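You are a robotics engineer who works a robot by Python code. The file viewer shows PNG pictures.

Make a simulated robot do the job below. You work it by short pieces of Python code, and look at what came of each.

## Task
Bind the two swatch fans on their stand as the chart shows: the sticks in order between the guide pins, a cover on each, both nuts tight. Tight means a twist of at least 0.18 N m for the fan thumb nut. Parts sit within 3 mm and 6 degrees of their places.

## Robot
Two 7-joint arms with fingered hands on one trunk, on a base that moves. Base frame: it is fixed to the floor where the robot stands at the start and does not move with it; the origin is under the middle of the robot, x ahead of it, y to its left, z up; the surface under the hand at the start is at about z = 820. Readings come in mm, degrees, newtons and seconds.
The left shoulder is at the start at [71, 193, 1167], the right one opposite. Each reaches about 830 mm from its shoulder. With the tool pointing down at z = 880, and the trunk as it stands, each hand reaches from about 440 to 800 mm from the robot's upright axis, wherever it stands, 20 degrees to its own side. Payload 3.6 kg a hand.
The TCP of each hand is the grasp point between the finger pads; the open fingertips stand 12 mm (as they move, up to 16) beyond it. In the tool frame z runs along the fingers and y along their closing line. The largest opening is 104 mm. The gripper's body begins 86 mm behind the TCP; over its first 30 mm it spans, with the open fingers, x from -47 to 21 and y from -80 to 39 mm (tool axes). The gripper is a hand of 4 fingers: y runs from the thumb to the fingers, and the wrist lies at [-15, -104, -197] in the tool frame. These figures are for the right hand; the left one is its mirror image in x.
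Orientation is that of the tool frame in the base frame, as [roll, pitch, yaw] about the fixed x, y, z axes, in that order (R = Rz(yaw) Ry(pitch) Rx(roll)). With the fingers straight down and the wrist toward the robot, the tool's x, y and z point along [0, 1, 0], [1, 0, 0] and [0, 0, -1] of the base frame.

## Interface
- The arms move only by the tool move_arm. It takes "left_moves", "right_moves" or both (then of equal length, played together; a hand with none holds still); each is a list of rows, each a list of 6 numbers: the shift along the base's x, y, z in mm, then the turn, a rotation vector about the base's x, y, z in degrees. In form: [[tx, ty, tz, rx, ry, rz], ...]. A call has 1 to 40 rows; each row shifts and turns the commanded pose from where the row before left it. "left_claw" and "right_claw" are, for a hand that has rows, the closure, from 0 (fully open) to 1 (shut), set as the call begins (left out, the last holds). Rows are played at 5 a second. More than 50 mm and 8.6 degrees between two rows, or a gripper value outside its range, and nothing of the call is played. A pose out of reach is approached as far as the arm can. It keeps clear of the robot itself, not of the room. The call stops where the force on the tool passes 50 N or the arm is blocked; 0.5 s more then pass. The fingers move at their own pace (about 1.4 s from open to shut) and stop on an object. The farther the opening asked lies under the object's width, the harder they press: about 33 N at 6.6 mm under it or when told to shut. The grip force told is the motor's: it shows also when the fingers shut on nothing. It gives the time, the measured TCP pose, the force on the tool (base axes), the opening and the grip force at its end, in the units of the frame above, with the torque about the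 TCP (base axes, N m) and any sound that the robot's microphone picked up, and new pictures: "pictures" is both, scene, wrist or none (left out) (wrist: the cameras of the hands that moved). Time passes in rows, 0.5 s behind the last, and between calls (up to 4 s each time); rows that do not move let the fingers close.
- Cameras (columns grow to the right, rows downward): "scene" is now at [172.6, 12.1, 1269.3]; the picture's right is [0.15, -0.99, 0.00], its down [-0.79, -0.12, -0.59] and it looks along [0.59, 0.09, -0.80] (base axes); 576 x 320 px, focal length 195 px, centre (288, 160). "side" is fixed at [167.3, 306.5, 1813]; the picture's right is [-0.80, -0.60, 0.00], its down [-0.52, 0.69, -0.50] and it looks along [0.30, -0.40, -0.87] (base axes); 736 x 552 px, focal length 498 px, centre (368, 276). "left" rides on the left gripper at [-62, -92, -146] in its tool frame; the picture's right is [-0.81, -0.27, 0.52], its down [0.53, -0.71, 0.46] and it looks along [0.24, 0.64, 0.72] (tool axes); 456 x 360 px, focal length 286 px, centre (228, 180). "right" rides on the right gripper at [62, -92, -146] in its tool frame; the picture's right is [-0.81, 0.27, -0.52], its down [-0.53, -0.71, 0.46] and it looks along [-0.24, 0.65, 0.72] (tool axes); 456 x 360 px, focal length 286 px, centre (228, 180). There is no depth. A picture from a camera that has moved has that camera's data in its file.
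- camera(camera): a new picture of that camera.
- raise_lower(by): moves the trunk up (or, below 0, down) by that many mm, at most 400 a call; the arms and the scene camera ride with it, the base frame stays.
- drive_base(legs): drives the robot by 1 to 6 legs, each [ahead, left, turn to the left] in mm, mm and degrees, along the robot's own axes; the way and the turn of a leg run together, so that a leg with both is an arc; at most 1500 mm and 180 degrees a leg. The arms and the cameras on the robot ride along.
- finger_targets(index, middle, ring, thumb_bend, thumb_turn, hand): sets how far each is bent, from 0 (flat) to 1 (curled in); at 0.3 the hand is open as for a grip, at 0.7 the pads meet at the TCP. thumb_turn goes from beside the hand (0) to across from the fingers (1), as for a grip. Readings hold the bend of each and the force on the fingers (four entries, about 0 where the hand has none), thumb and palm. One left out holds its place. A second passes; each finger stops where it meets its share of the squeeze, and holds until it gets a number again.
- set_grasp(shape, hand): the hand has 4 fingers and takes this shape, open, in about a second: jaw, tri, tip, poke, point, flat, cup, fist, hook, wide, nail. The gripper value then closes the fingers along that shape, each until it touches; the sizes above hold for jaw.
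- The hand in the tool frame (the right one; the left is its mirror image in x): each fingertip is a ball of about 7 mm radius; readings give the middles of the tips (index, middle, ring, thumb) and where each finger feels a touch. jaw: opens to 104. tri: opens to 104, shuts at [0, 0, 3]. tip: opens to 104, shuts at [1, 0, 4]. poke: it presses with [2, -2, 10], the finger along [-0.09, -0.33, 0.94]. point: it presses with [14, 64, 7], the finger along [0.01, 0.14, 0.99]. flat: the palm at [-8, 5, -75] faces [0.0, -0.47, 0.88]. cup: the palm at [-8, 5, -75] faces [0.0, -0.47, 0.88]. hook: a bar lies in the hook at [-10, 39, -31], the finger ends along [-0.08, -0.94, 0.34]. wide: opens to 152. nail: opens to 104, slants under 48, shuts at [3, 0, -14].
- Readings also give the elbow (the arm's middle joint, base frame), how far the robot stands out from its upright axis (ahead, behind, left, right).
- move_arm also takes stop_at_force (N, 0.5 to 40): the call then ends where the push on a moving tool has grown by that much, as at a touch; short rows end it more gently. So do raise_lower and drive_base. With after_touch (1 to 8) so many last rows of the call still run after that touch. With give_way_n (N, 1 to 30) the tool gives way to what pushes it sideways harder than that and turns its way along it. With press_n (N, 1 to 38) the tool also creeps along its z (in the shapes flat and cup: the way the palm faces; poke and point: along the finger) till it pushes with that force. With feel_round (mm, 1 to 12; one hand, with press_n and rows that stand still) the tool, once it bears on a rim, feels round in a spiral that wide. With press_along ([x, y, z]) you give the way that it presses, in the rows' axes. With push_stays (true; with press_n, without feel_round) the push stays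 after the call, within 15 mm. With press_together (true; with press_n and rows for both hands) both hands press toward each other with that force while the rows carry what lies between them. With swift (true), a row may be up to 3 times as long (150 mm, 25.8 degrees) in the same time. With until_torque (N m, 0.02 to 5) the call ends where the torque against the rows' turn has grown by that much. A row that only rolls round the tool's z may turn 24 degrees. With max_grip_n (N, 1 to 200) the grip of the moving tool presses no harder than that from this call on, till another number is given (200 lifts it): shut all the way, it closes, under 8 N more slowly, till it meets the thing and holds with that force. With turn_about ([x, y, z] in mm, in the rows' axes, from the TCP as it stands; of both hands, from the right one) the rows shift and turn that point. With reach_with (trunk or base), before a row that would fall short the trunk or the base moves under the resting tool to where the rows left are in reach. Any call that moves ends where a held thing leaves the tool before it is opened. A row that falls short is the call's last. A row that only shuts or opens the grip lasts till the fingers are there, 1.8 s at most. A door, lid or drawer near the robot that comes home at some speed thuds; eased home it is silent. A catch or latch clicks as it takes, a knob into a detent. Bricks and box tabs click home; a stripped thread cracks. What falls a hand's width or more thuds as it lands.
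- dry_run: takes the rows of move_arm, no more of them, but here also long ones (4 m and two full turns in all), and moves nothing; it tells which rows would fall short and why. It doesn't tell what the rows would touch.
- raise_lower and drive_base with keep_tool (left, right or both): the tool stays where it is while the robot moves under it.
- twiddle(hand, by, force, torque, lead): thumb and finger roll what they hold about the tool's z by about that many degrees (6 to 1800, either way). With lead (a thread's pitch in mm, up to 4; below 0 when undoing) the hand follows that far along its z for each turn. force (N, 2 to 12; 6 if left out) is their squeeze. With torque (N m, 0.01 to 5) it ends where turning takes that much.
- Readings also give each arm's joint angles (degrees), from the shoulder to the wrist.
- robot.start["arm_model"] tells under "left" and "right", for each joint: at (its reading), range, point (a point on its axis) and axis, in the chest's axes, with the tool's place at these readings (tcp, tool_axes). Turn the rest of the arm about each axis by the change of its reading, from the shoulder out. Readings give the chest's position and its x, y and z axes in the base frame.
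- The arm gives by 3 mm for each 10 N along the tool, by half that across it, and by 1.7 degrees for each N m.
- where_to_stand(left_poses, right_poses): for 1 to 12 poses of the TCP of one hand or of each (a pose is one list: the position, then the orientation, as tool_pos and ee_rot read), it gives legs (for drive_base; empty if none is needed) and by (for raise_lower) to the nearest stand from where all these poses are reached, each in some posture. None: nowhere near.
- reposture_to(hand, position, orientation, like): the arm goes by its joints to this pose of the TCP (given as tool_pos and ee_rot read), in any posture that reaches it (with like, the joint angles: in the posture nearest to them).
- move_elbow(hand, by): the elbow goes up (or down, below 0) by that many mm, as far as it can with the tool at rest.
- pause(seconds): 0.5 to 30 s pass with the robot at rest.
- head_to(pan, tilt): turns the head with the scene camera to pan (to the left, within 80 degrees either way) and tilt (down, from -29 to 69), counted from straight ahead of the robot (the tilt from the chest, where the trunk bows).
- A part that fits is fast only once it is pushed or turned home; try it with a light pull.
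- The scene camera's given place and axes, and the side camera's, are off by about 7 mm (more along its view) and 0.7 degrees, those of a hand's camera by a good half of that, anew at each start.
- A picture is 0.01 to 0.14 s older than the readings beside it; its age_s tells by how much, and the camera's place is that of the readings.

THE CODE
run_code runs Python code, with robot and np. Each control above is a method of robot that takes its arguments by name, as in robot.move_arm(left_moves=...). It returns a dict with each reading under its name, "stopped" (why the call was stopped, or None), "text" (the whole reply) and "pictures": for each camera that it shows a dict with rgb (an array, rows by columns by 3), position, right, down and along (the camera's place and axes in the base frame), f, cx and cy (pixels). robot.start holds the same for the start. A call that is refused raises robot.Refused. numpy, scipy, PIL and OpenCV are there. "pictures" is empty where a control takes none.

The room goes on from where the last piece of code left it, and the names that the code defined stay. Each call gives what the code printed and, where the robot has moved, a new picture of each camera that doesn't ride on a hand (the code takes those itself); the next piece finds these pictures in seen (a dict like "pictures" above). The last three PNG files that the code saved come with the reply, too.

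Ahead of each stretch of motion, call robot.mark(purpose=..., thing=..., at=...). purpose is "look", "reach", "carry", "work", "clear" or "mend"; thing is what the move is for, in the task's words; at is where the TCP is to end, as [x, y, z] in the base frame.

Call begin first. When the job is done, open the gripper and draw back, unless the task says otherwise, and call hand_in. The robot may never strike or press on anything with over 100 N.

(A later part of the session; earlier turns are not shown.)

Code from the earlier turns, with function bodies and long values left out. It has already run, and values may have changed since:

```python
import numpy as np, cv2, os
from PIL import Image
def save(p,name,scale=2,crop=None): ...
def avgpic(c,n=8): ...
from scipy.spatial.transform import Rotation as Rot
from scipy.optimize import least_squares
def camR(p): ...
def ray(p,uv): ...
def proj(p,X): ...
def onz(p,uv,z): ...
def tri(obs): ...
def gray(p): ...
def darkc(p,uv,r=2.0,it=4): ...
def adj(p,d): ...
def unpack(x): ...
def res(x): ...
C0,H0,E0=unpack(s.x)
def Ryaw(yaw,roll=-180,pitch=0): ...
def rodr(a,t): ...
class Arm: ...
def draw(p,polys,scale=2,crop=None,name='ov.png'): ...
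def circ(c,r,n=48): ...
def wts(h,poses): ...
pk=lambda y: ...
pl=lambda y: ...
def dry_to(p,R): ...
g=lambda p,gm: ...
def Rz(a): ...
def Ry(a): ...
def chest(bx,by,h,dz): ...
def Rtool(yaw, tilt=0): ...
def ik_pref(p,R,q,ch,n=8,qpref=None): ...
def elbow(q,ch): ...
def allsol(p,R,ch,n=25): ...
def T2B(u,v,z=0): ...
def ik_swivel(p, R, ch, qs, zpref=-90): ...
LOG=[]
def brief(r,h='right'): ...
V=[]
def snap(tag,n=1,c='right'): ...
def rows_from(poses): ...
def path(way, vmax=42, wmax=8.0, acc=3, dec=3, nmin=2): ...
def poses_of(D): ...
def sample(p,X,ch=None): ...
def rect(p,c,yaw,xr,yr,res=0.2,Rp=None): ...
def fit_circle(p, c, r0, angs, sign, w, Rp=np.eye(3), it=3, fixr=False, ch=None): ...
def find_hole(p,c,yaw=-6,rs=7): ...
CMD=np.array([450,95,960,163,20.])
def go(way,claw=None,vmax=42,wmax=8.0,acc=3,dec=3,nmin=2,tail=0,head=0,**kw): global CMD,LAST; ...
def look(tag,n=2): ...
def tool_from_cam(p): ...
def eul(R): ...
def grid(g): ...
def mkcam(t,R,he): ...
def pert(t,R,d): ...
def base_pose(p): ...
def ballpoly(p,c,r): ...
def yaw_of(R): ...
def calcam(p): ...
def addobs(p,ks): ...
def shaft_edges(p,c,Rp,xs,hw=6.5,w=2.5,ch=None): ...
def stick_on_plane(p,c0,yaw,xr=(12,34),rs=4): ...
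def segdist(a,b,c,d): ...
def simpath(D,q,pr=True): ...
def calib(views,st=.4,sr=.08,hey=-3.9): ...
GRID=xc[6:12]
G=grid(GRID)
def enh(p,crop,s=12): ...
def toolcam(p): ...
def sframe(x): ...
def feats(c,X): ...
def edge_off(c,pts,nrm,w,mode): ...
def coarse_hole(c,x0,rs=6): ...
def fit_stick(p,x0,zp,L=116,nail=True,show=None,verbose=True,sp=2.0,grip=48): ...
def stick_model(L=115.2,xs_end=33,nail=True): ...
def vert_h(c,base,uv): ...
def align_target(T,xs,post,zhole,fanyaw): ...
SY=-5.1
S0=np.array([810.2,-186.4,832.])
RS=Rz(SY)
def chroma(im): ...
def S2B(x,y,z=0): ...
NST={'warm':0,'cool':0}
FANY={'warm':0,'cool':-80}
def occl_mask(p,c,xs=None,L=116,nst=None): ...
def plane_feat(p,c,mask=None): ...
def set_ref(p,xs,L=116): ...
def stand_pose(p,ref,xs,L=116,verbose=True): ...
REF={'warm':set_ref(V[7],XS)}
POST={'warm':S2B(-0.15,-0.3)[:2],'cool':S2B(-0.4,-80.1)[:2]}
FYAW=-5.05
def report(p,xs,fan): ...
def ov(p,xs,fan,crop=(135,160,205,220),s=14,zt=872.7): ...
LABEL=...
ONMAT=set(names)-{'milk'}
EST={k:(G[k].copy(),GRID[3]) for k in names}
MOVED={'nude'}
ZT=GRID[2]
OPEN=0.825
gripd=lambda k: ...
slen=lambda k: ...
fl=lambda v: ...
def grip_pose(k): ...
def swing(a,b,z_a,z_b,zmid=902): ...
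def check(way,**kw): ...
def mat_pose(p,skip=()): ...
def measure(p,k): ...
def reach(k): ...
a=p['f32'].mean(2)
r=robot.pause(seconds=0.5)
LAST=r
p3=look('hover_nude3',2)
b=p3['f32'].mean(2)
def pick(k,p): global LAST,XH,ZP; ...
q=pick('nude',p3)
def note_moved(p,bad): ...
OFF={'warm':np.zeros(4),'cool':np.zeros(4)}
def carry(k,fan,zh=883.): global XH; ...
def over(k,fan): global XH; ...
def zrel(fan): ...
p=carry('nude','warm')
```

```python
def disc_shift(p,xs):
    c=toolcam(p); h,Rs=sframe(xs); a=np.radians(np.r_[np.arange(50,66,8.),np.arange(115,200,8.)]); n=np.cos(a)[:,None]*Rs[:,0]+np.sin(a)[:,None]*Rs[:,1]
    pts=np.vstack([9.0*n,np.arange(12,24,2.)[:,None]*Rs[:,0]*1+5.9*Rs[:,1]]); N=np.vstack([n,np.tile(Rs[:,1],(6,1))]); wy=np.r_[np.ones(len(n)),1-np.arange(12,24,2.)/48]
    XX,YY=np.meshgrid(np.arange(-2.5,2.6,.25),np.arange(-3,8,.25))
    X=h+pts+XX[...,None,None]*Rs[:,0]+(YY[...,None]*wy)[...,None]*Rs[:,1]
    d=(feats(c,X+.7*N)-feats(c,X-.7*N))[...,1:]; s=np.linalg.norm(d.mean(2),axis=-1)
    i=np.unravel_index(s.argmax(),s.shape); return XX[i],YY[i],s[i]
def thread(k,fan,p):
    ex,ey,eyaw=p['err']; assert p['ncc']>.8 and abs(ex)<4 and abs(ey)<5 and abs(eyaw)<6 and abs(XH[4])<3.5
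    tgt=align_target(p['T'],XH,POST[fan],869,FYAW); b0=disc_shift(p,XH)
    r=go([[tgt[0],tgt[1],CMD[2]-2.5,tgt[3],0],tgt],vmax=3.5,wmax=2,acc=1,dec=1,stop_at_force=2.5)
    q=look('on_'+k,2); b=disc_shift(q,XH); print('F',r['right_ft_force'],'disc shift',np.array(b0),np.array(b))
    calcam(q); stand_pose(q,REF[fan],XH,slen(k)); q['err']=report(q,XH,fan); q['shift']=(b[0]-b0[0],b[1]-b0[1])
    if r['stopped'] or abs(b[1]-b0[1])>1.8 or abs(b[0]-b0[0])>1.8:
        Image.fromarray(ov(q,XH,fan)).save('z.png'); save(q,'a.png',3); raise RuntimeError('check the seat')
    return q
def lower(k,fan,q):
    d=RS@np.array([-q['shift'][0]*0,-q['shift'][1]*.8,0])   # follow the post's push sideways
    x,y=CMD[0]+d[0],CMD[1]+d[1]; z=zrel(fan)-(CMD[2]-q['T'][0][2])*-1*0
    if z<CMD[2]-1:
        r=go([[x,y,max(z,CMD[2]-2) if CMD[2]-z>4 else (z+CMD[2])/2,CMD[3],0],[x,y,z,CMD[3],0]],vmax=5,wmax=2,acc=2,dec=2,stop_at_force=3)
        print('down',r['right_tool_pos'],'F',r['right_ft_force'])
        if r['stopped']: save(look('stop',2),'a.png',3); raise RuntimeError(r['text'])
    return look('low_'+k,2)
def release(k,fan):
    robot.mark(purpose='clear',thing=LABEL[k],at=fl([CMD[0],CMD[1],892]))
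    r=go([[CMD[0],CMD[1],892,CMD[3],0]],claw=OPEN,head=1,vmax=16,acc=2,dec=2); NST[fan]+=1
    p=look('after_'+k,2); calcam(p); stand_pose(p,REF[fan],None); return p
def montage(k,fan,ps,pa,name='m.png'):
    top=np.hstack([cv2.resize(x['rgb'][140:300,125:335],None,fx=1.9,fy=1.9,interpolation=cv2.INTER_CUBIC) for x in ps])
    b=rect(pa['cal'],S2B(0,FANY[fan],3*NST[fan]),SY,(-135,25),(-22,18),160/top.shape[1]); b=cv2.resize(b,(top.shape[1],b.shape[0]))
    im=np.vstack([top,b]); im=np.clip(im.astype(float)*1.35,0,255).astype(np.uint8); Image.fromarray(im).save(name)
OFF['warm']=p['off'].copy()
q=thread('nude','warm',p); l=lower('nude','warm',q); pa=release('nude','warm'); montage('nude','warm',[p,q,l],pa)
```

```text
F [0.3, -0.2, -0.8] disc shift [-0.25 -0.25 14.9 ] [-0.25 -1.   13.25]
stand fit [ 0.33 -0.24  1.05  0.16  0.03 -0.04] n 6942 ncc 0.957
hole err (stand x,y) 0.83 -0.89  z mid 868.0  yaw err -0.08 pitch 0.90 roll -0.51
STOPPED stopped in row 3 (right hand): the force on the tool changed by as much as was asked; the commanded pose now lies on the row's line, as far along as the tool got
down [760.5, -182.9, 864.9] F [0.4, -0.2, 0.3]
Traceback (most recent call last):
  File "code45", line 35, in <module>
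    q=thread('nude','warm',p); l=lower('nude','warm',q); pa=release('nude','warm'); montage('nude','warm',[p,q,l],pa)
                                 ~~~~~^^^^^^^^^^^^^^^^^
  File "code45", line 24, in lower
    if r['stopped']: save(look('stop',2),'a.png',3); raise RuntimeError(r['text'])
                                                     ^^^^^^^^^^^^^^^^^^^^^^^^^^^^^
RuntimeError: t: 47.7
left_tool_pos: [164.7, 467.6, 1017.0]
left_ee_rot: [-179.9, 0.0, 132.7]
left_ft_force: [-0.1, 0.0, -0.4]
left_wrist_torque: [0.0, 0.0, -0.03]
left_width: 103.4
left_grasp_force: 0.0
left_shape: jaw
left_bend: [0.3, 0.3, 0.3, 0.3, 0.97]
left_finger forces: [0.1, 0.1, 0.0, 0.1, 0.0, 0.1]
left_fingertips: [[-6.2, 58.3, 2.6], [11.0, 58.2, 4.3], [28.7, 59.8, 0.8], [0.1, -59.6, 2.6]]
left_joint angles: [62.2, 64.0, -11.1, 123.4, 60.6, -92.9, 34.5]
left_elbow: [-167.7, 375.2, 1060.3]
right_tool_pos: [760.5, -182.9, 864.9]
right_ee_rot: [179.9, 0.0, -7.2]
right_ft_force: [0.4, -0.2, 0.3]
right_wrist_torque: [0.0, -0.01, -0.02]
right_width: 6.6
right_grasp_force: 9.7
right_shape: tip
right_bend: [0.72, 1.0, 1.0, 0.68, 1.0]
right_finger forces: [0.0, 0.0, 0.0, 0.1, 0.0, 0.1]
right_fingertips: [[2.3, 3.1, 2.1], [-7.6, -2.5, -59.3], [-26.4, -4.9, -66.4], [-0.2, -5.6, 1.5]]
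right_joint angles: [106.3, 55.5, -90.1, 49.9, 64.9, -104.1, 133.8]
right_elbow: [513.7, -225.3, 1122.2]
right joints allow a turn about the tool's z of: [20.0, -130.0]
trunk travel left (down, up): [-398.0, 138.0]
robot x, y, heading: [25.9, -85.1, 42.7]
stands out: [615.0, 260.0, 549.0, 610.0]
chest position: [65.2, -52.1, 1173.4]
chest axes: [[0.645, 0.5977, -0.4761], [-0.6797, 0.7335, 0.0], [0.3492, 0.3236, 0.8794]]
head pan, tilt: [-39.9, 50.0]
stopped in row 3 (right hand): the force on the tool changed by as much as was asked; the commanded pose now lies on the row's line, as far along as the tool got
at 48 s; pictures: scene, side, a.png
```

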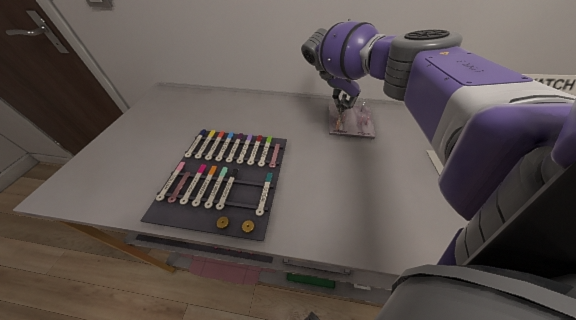

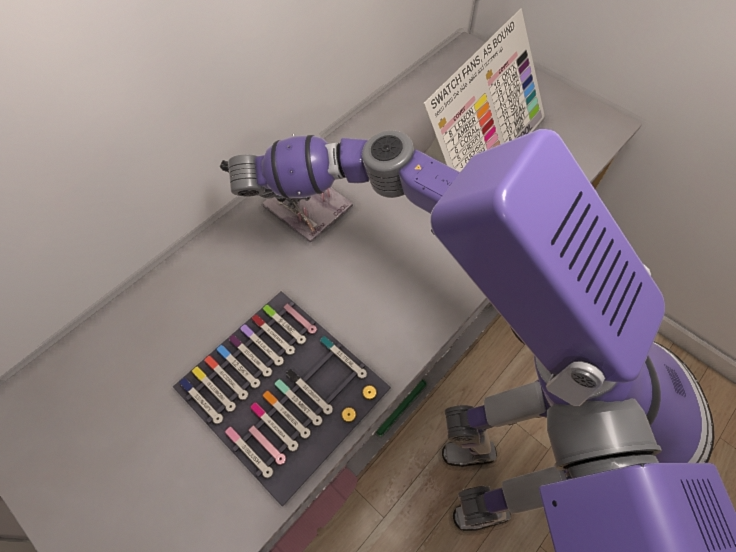

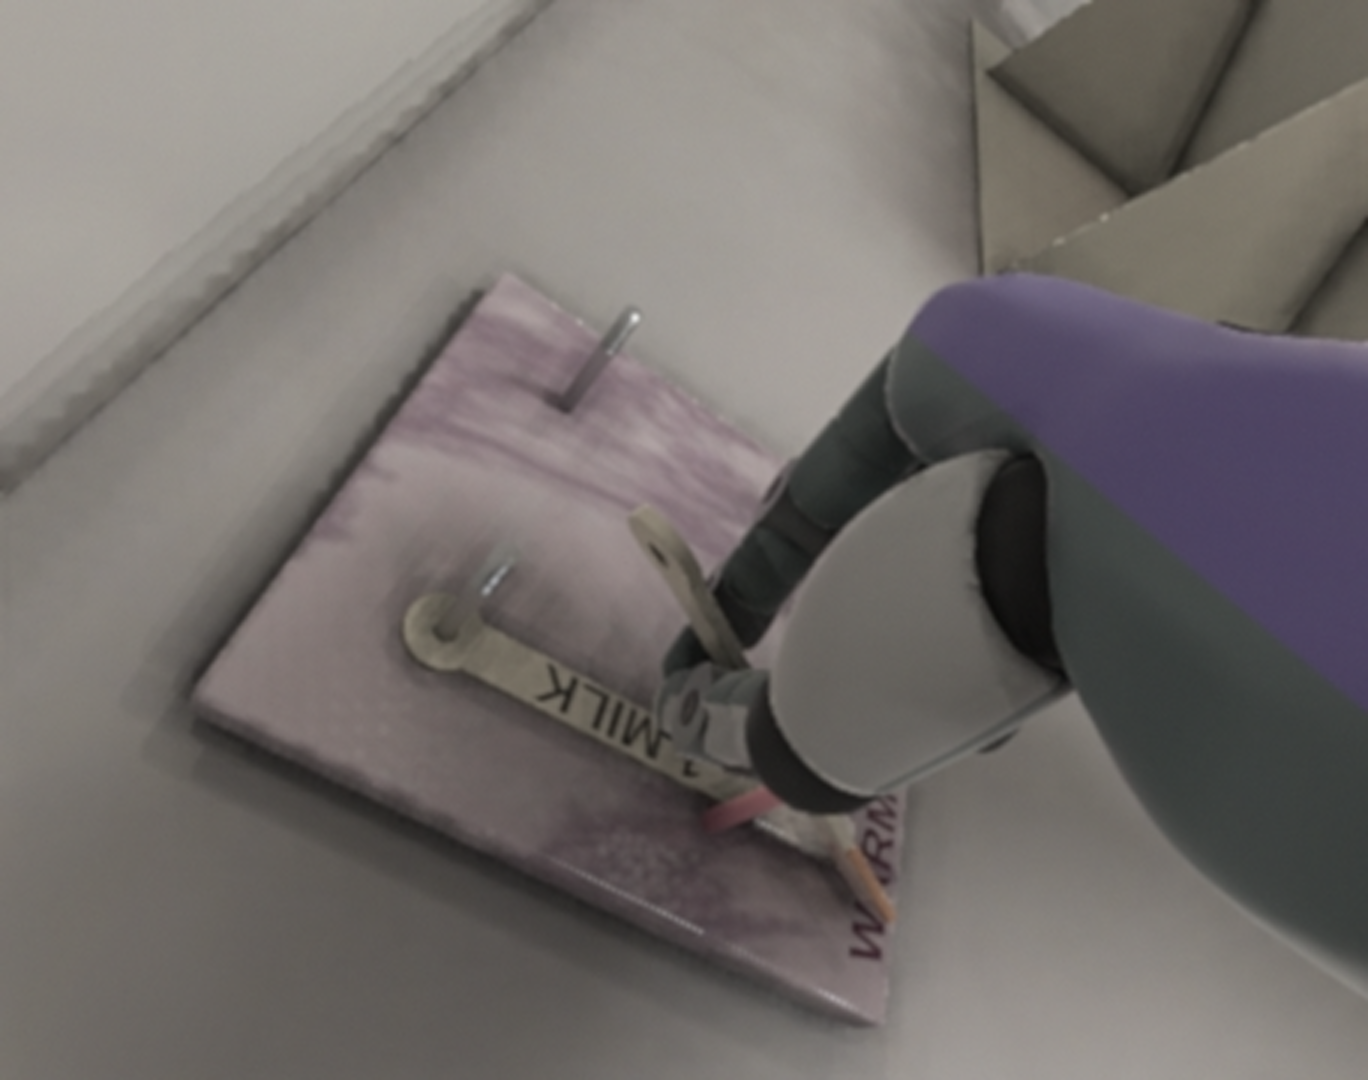

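```python
robot.mark(purpose='mend',thing='stick 2 NUDE',at=[760.5,-182.9,864.9])
r=robot.pause(seconds=1.0); LAST=r; print([l for l in r['text'].split('\n') if not l.startswith('left')])
p=look('mishap',3); save(p,'r.png',3)
save(avgpic('side',3),'b.png',8,(230,135,400,275))
Image.fromarray(np.hstack([enh(V[-4],(135,160,325,295),4),enh(V[-3],(135,160,325,295),4)])).save('a.png'); print([v['tag'] for v in V[-5:]])
```

```text
['t: 48.7', 'right_tool_pos: [760.5, -182.9, 864.8]', 'right_ee_rot: [179.9, 0.1, -7.2]', 'right_ft_force: [0.3, -0.5, -0.2]', 'right_mean force: [0.11, 0.06, -0.04]', 'right_wrist_torque: [-0.02, -0.04, 0.0]', 'right_width: 0.0', 'right_grasp_force: 5.8', 'right_shape: tip', 'right_bend: [0.7, 0.94, 0.97, 0.71, 1.0]', 'right_finger forces: [6.2, 0.0, 0.0, 0.1, 6.4, 0.0]', 'right_fingertips: [[1.9, 2.8, 3.5], [-8.8, -3.6, -49.5], [-24.7, -6.3, -57.7], [-0.3, -5.7, 2.1]]', 'right_touch: [[1.0, 0.9, -2.7], -, -, [0.2, -1.9, -1.1]]', 'right_joint angles: [106.3, 55.5, -90.1, 49.8, 64.9, -104.1, 133.8]', 'right_elbow: [513.7, -225.3, 1122.2]', 'trunk travel left (down, up): [-398.0, 138.0]', 'robot x, y, heading: [25.9, -85.1, 42.7]', 'stands out: [615.0, 260.0, 549.0, 610.0]', 'chest position: [65.2, -52.1, 1173.4]', 'chest axes: [[0.645, 0.5977, -0.4761], [-0.6797, 0.7335, 0.0], [0.3492, 0.3236, 0.8794]]', 'head pan, tilt: [-39.9, 50.0]']
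side noise 0.5473913
['grip_nude', 'over_nude', 'on_nude', 'stop', 'mishap']
at 49 s; pictures: scene, side, r.png, b.png, a.png
```

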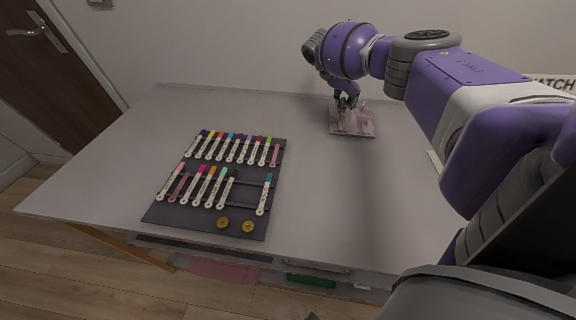

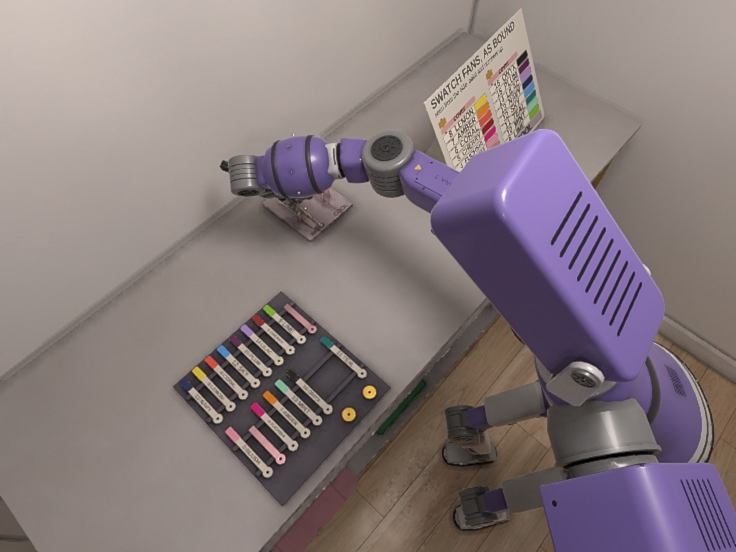

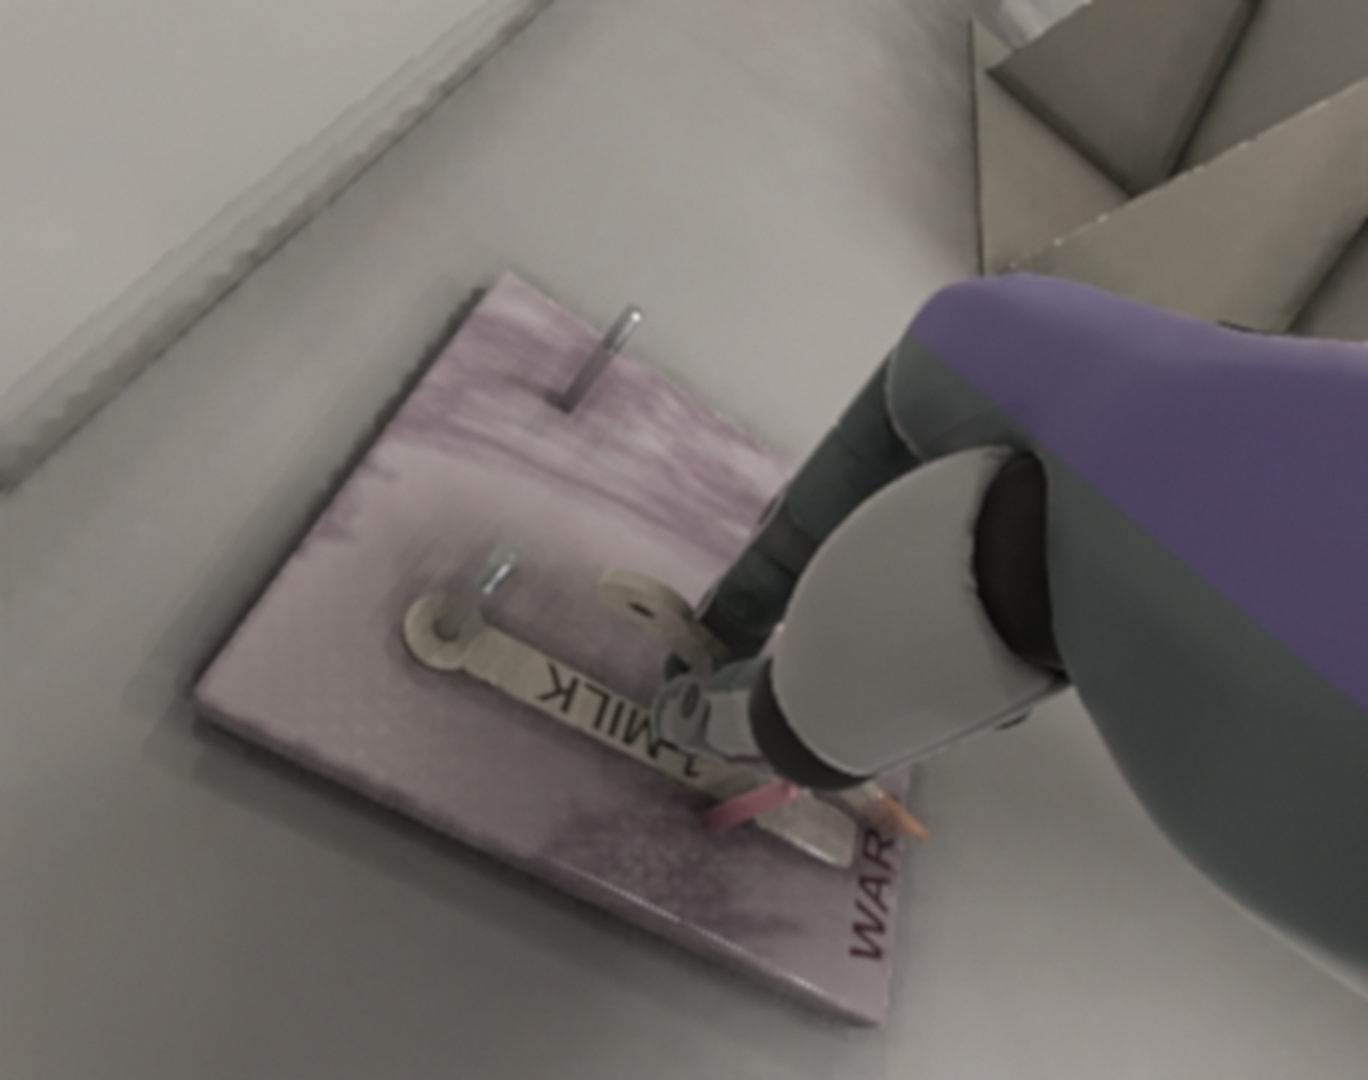

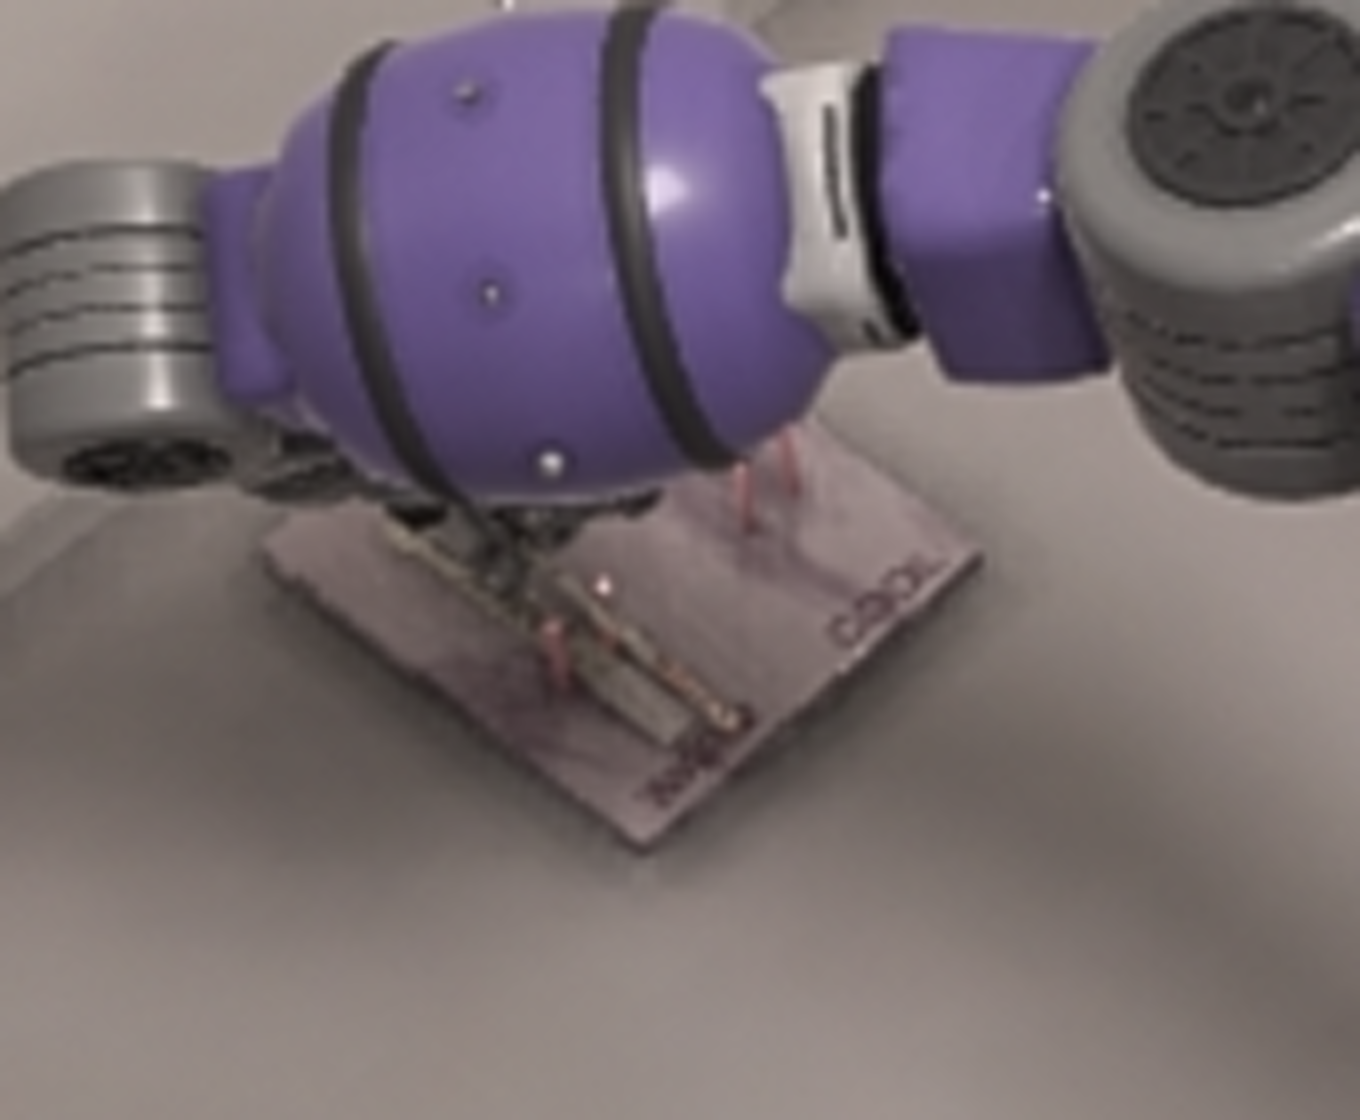

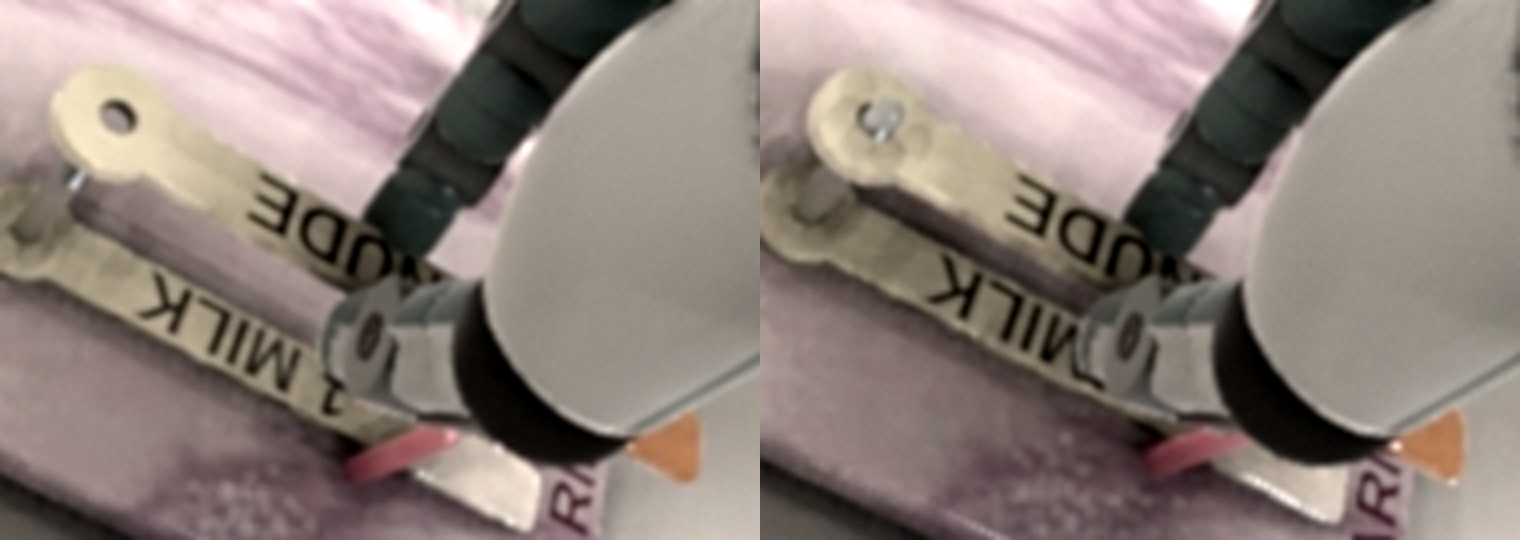

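```python
CMD=np.array([760.5,-182.9,864.6,-7.2,0]); print(LOG[-1][0],LOG[-2][0])
calcam(p); stand_pose(p,REF['warm'],None); c=p['cal']; t,R=p['T']
sd_=avgpic('side',4); sc_=avgpic('scene',4)
print('side check',[proj(C0['side'],S2B(*x)) for x in [(-135,35),(-135,-115),(35,35)]],(722/12+250,1018/12+155),(1235/12+250,585/12+155),(155/12+250,570/12+155))
Image.fromarray(np.hstack([enh(p,(185,170,255,260),10),enh(p,(250,230,320,320),10)])).save('a.png')
Image.fromarray(np.hstack([enh(sd_,(275,190,335,240),14),enh(sc_,(322,92,372,142),14)])).save('b.png')
Image.fromarray(enh(V[-2],(190,155,310,315),7)).save('c.png')
```

```text
[ 760.52 -183.26  844.     -7.4     0.  ] [ 760.46 -183.86  868.56   -7.4     0.  ]
stand fit [ 0.78 -0.14  0.53  0.16  0.04 -0.05] n 6981 ncc 0.953
side noise 0.6141293
scene noise 0.6030459
side check [array([311. , 241.7]), array([353.49, 204.12]), array([262.78, 204.39])] (310.1666666666667, 239.83333333333331) (352.9166666666667, 203.75) (262.9166666666667, 202.5)
at 49 s; pictures: a.png, b.png, c.png
```

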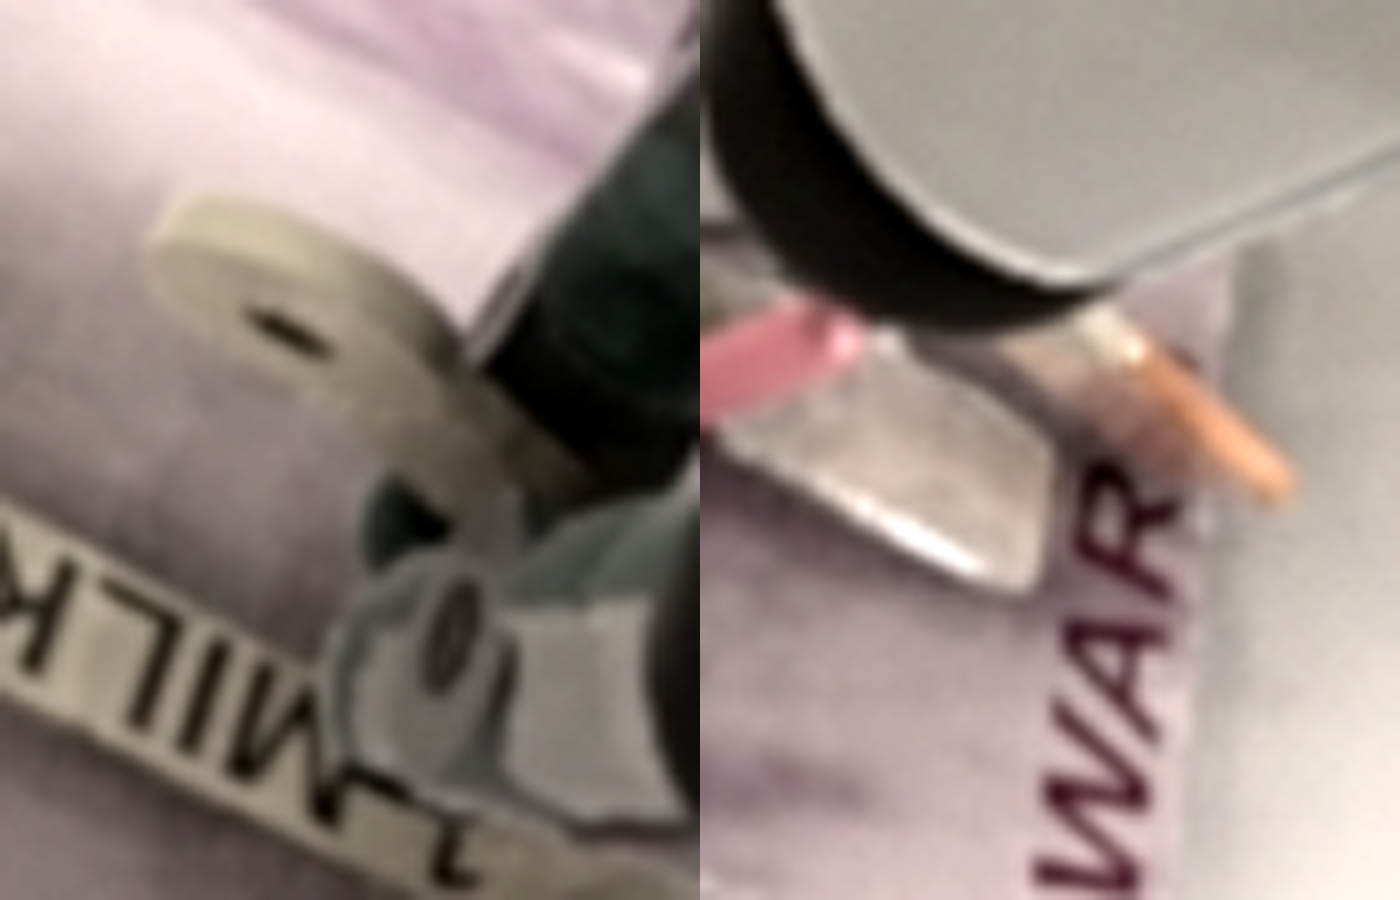

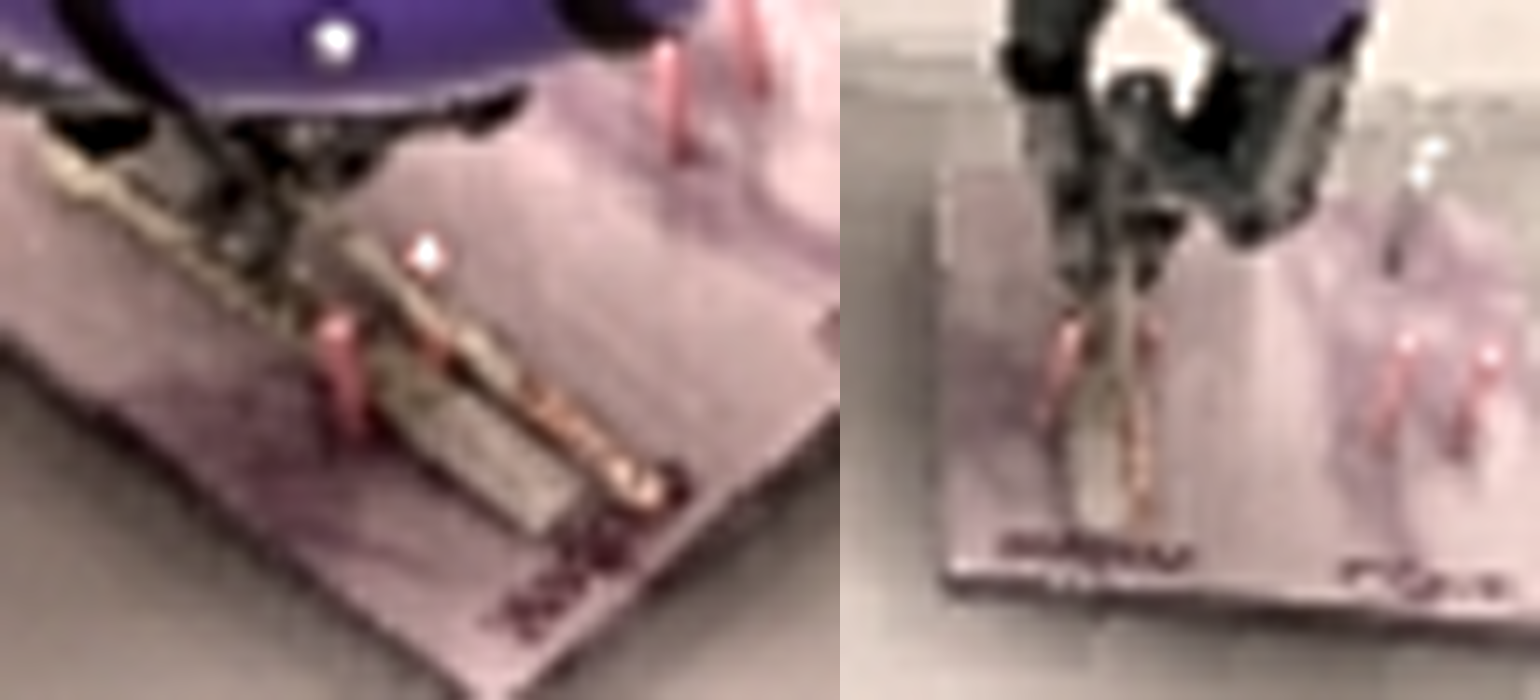

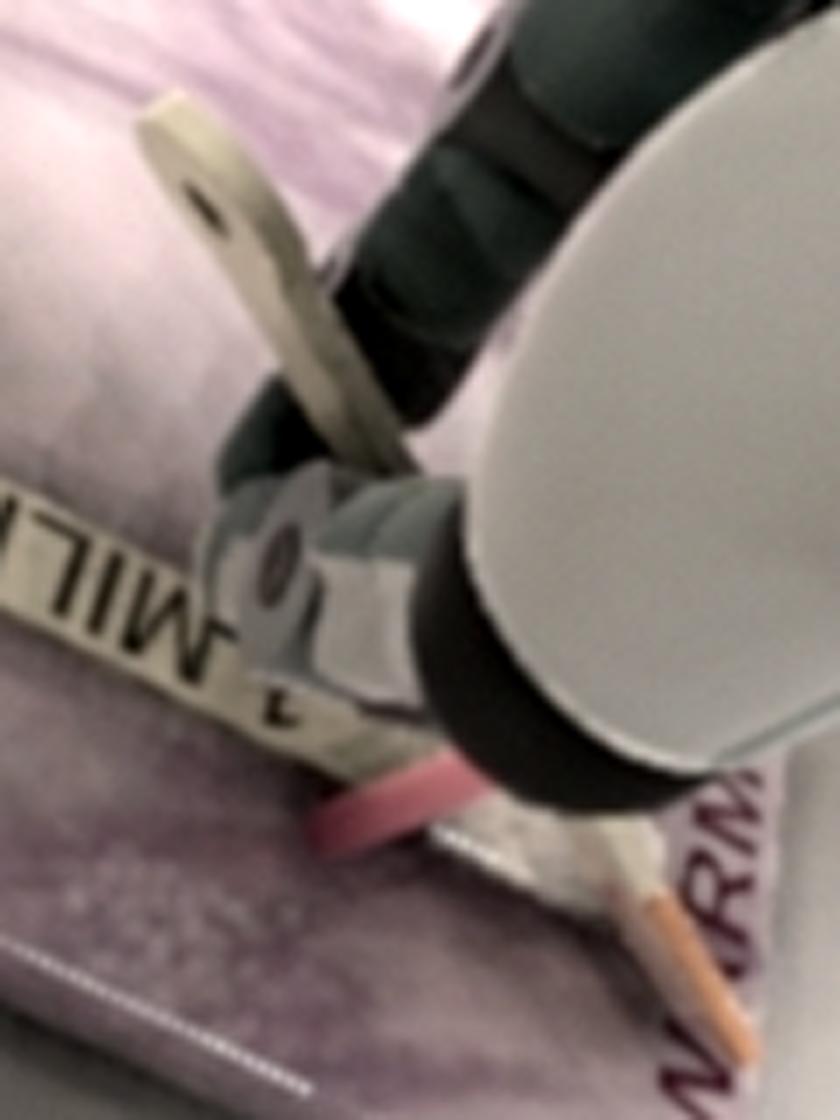

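```python
def edge_frame(x):  # origin: hole centre at mid thickness, in tool frame; e1 to the nail, e2 up along the face, e3 = face normal toward the thumb
    E=np.array([[-1.,0,0],[0,0,-1],[0,-1,0]]).T
    return np.array(x[:3]),Rot.from_euler('zyx',[x[3],x[4],x[5]],degrees=True).as_matrix()@E
def fit_edge(tc,obs,extra=(),pin=True):
    def res(x):
        h,Rs=edge_frame(x); r=[(proj(tc,h+Rs@np.array(X))-uv)/.7 for X,uv in obs]
        for cam,T,X,uv,s in extra: r.append((proj(cam,T[0]+T[1]@(h+Rs@np.array(X)))-uv)/s)
        r.append([x[5]/15,(Rs[:,2]@(np.array([.6,-.5,-2])-h))/(.7 if pin else 10)]); return np.concatenate(r)
    s=least_squares(res,[20,0,-10,0,15,0]); return s.x,s.fun
tc=toolcam(p)
xe,e=fit_edge(tc,[((0,0,1.5),(213.5,203.3)),((114,6,0),(309,278.5)),((86,7,0),(294.5,265)),((-6.4,6.4,0),(203,191.5))],[(C0['side'],p['T'],(114,6,0),(645/14+275+.7,490/14+190+1.3),.8)])
print(xe,e); h,Rs=edge_frame(xe); t,R=p['T']
for X in [(0,0,0),(58,-6,0),(115,-7,0),(115,7,0)]: print(X,RS.T@(t+R@(h+Rs@X)-S0),h+Rs@X)
print('pinch in stick frame',Rs.T@(np.array([.6,-.5,-2])-h))
def edge_polys(x,side=1.5):
    h,Rs=edge_frame(x); a=np.linspace(0,2*np.pi,40); n=np.stack([np.cos(a),np.sin(a),0*a],1); W=lambda X:h+(np.array(X,float)+[0,0,side])@Rs.T
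    return [(W(9*n),(255,0,0)),(W([[7,6,0],[115,6,0],[115,-6,0],[7,-6,0]]),(255,0,0)),(W([[23,4.5,0],[68,4.5,0],[68,-4.5,0],[23,-4.5,0],[23,4.5,0]]),(0,0,255))]
ts=toolcam(V[-2]); xe2,e=fit_edge(ts,[((0,0,1.5),(219.3,184.3)),((114,6,0),(297,306)),((86,7,0),(283.6,283.1)),((-6.4,6.4,0),(214,169.5))],pin=False); print(xe2,e)
br=lambda c:dict(c,rgb=np.clip(c['f32']*1.7,0,255).astype(np.uint8))
Image.fromarray(np.hstack([draw(br(tc),edge_polys(xe),6,(190,155,320,315),None),draw(br(ts),edge_polys(xe2),6,(190,155,320,315),None)])).save('a.png')
```

```text
[ 26.8   -3.45 -14.84  -4.26  20.89  -6.08] [-8.91 -0.96  1.9   1.   -1.21 -1.32  8.03  1.56 -0.37  0.12 -0.41  0.85]
(0, 0, 0) [-22.19   1.28  48.46] [ 26.8   -3.45 -14.84]
(58, -6, 0) [-74.36  -3.81  22.91] [-25.1    3.61  10.79]
(115, -7, 0) [-127.35   -8.27    2.37] [-77.85  10.07  31.42]
(115, 7, 0) [-132.26   -6.72   15.38] [-82.84   8.69  18.42]
pinch in stick frame [29.17 -2.88  0.6 ]
[ 26.16  13.28 -14.84  23.19  12.16 -35.63] [-4.57 -4.35  1.16  1.67 -0.9  -1.84  4.18  4.4  -2.38  0.71]
at 49 s; pictures: a.png
```

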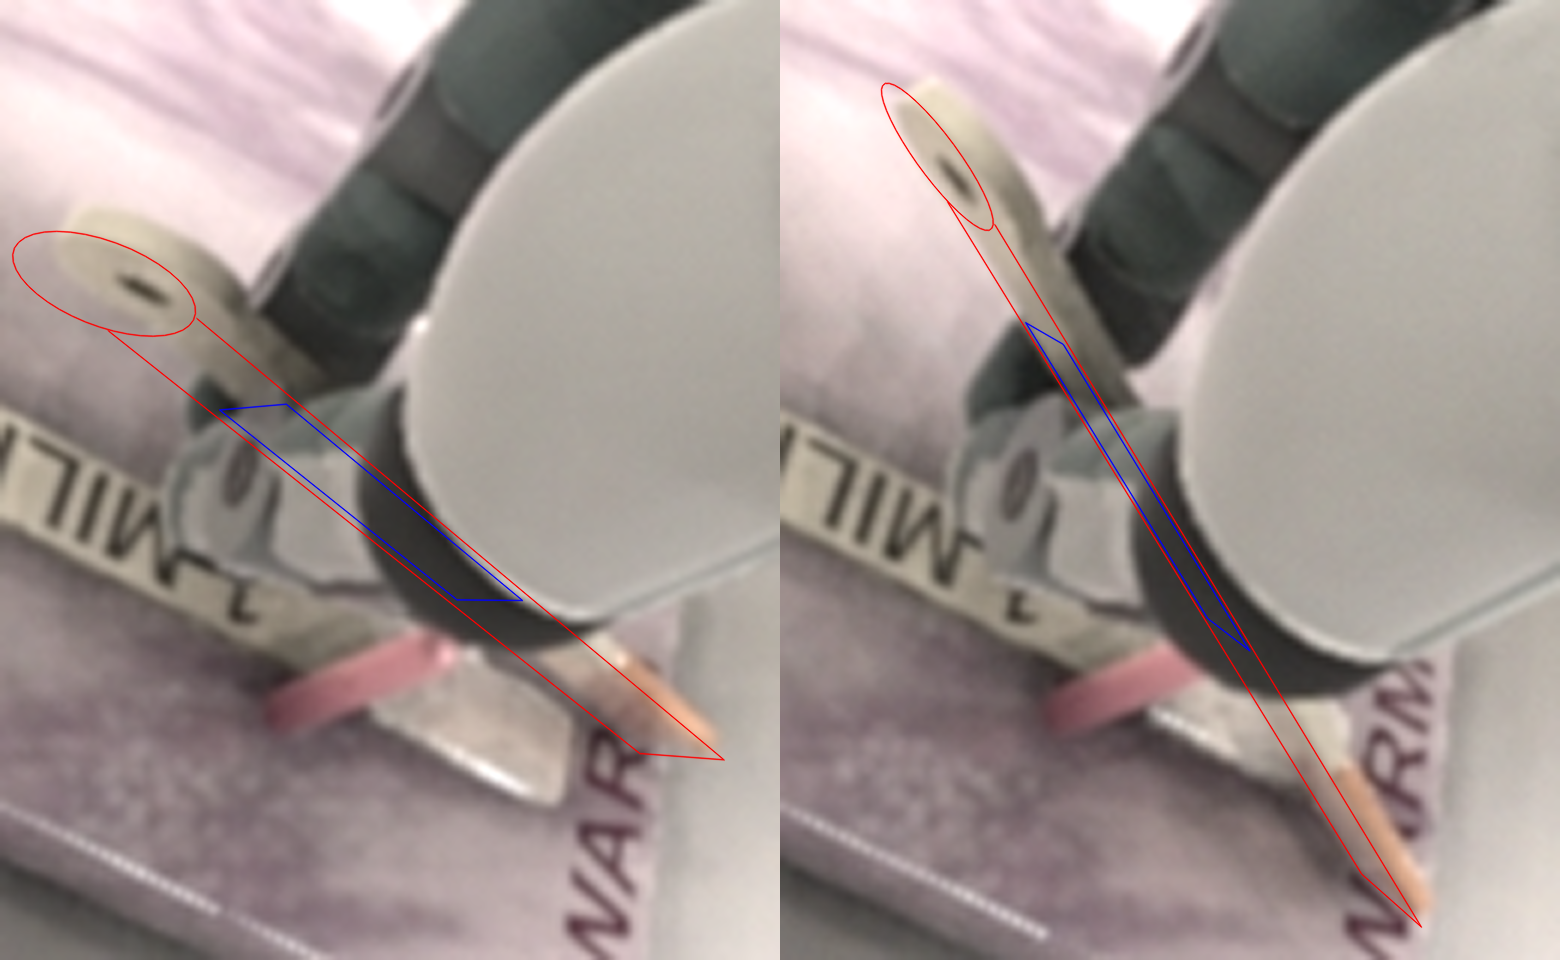

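```python
robot.mark(purpose='mend',thing='stick 2 NUDE',at=[760.5,-182.9,925])
r=go([[CMD[0],CMD[1],925,CMD[3],0]],vmax=10,acc=3,dec=2); brief(r); print(r.get('right_touch'))
p=look('lifted',2); save(p,'r.png',4,(150,130,400,360))
```

```text
t 50.8 stop None pos [759.2, -184.0, 927.2] rot [179.9, 0.1, -7.2] F [-0.3, -0.2, -0.4] w 0.0 g 9.8
  q [112.4, 58.2, -88.0, 54.6, 62.6, -112.0, 132.1] elb [516.9, -238.5, 1145.6] tips [[2.3, 1.0, 3.0], [-9.6, -1.4, -59.0], [-25.4, -5.4, -65.6], [-1.2, -5.5, 3.2]] ff [12.5, 0.0, 0.1, 0.0, 11.3, 0.0]
[[1.3, -1.0, -3.7], None, None, [0.9, -3.1, -2.6]]
at 51 s; pictures: scene, side, r.png
```

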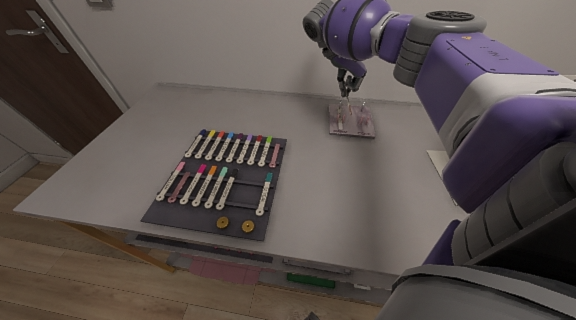

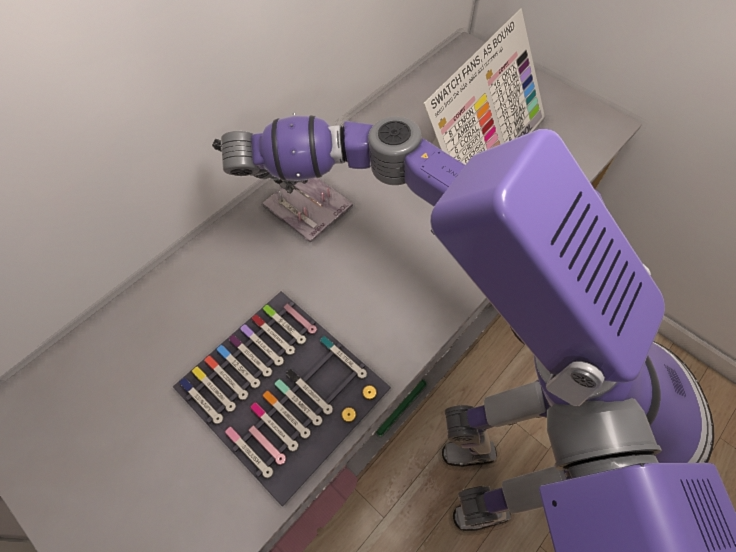

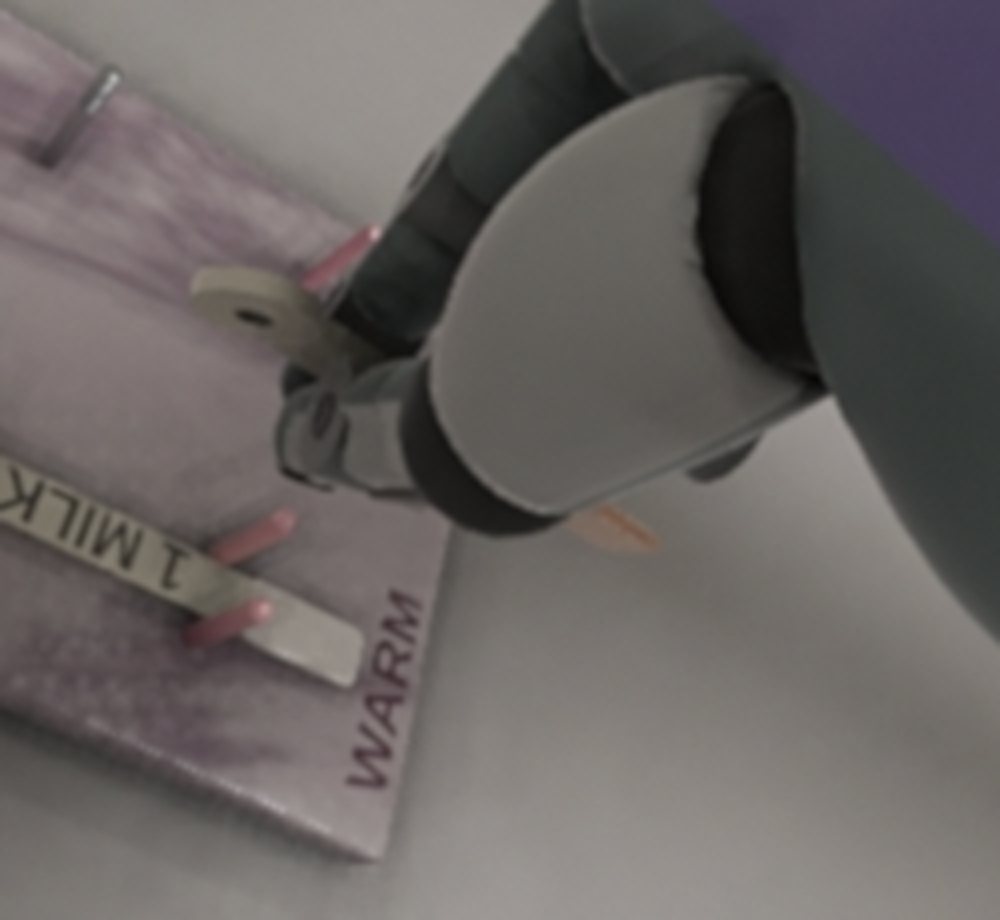

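```python
calcam(p); stand_pose(p,REF['warm'],None); PL=p
way=[[700,-140,928,20,0],[590,-50,930,65,0]]; check(way)
robot.mark(purpose='mend',thing='stick 2 NUDE',at=[590,-50,930])
r=go(way,vmax=30,wmax=7,tail=1); brief(r)
p=look('mid',2); sc_=avgpic('scene',6); sd_=avgpic('side',4)
u,v=proj(sc_,[580,-75,915]).astype(int); a=enh(sc_,(u-30,v-28,u+30,v+22),14)
u,v=proj(C0['side'],[580,-75,915]).astype(int); b=enh(sd_,(u-35,v-28,u+35,v+22),14)
Image.fromarray(np.hstack([a,b])).save('a.png')
Image.fromarray(rect(PL['cal'],S0+[0,0,30],SY,(-110,-40),(-20,35),.1)).save('b.png')
```

```text
stand fit [ 0.5   0.97  0.42 -0.03  0.01  0.11] n 7136 ncc 0.943
t 53.9 stop None pos [590.0, -49.5, 930.5] rot [179.8, 0.1, 64.9] F [0.4, -0.6, 0.5] w 0.0 g 9.5
  q [114.0, 72.0, -91.3, 126.2, 53.4, -105.7, 118.8] elb [497.4, -309.0, 1149.4] tips [[2.4, -2.6, 2.1], [-9.6, -1.4, -59.0], [-25.4, -5.4, -65.6], [-6.6, 0.1, 1.4]] ff [4.7, 0.0, 0.1, 0.0, 0.0, 0.1]
scene noise 0.66346264
side noise 0.6141007
at 54 s; pictures: scene, side, a.png, b.png
```

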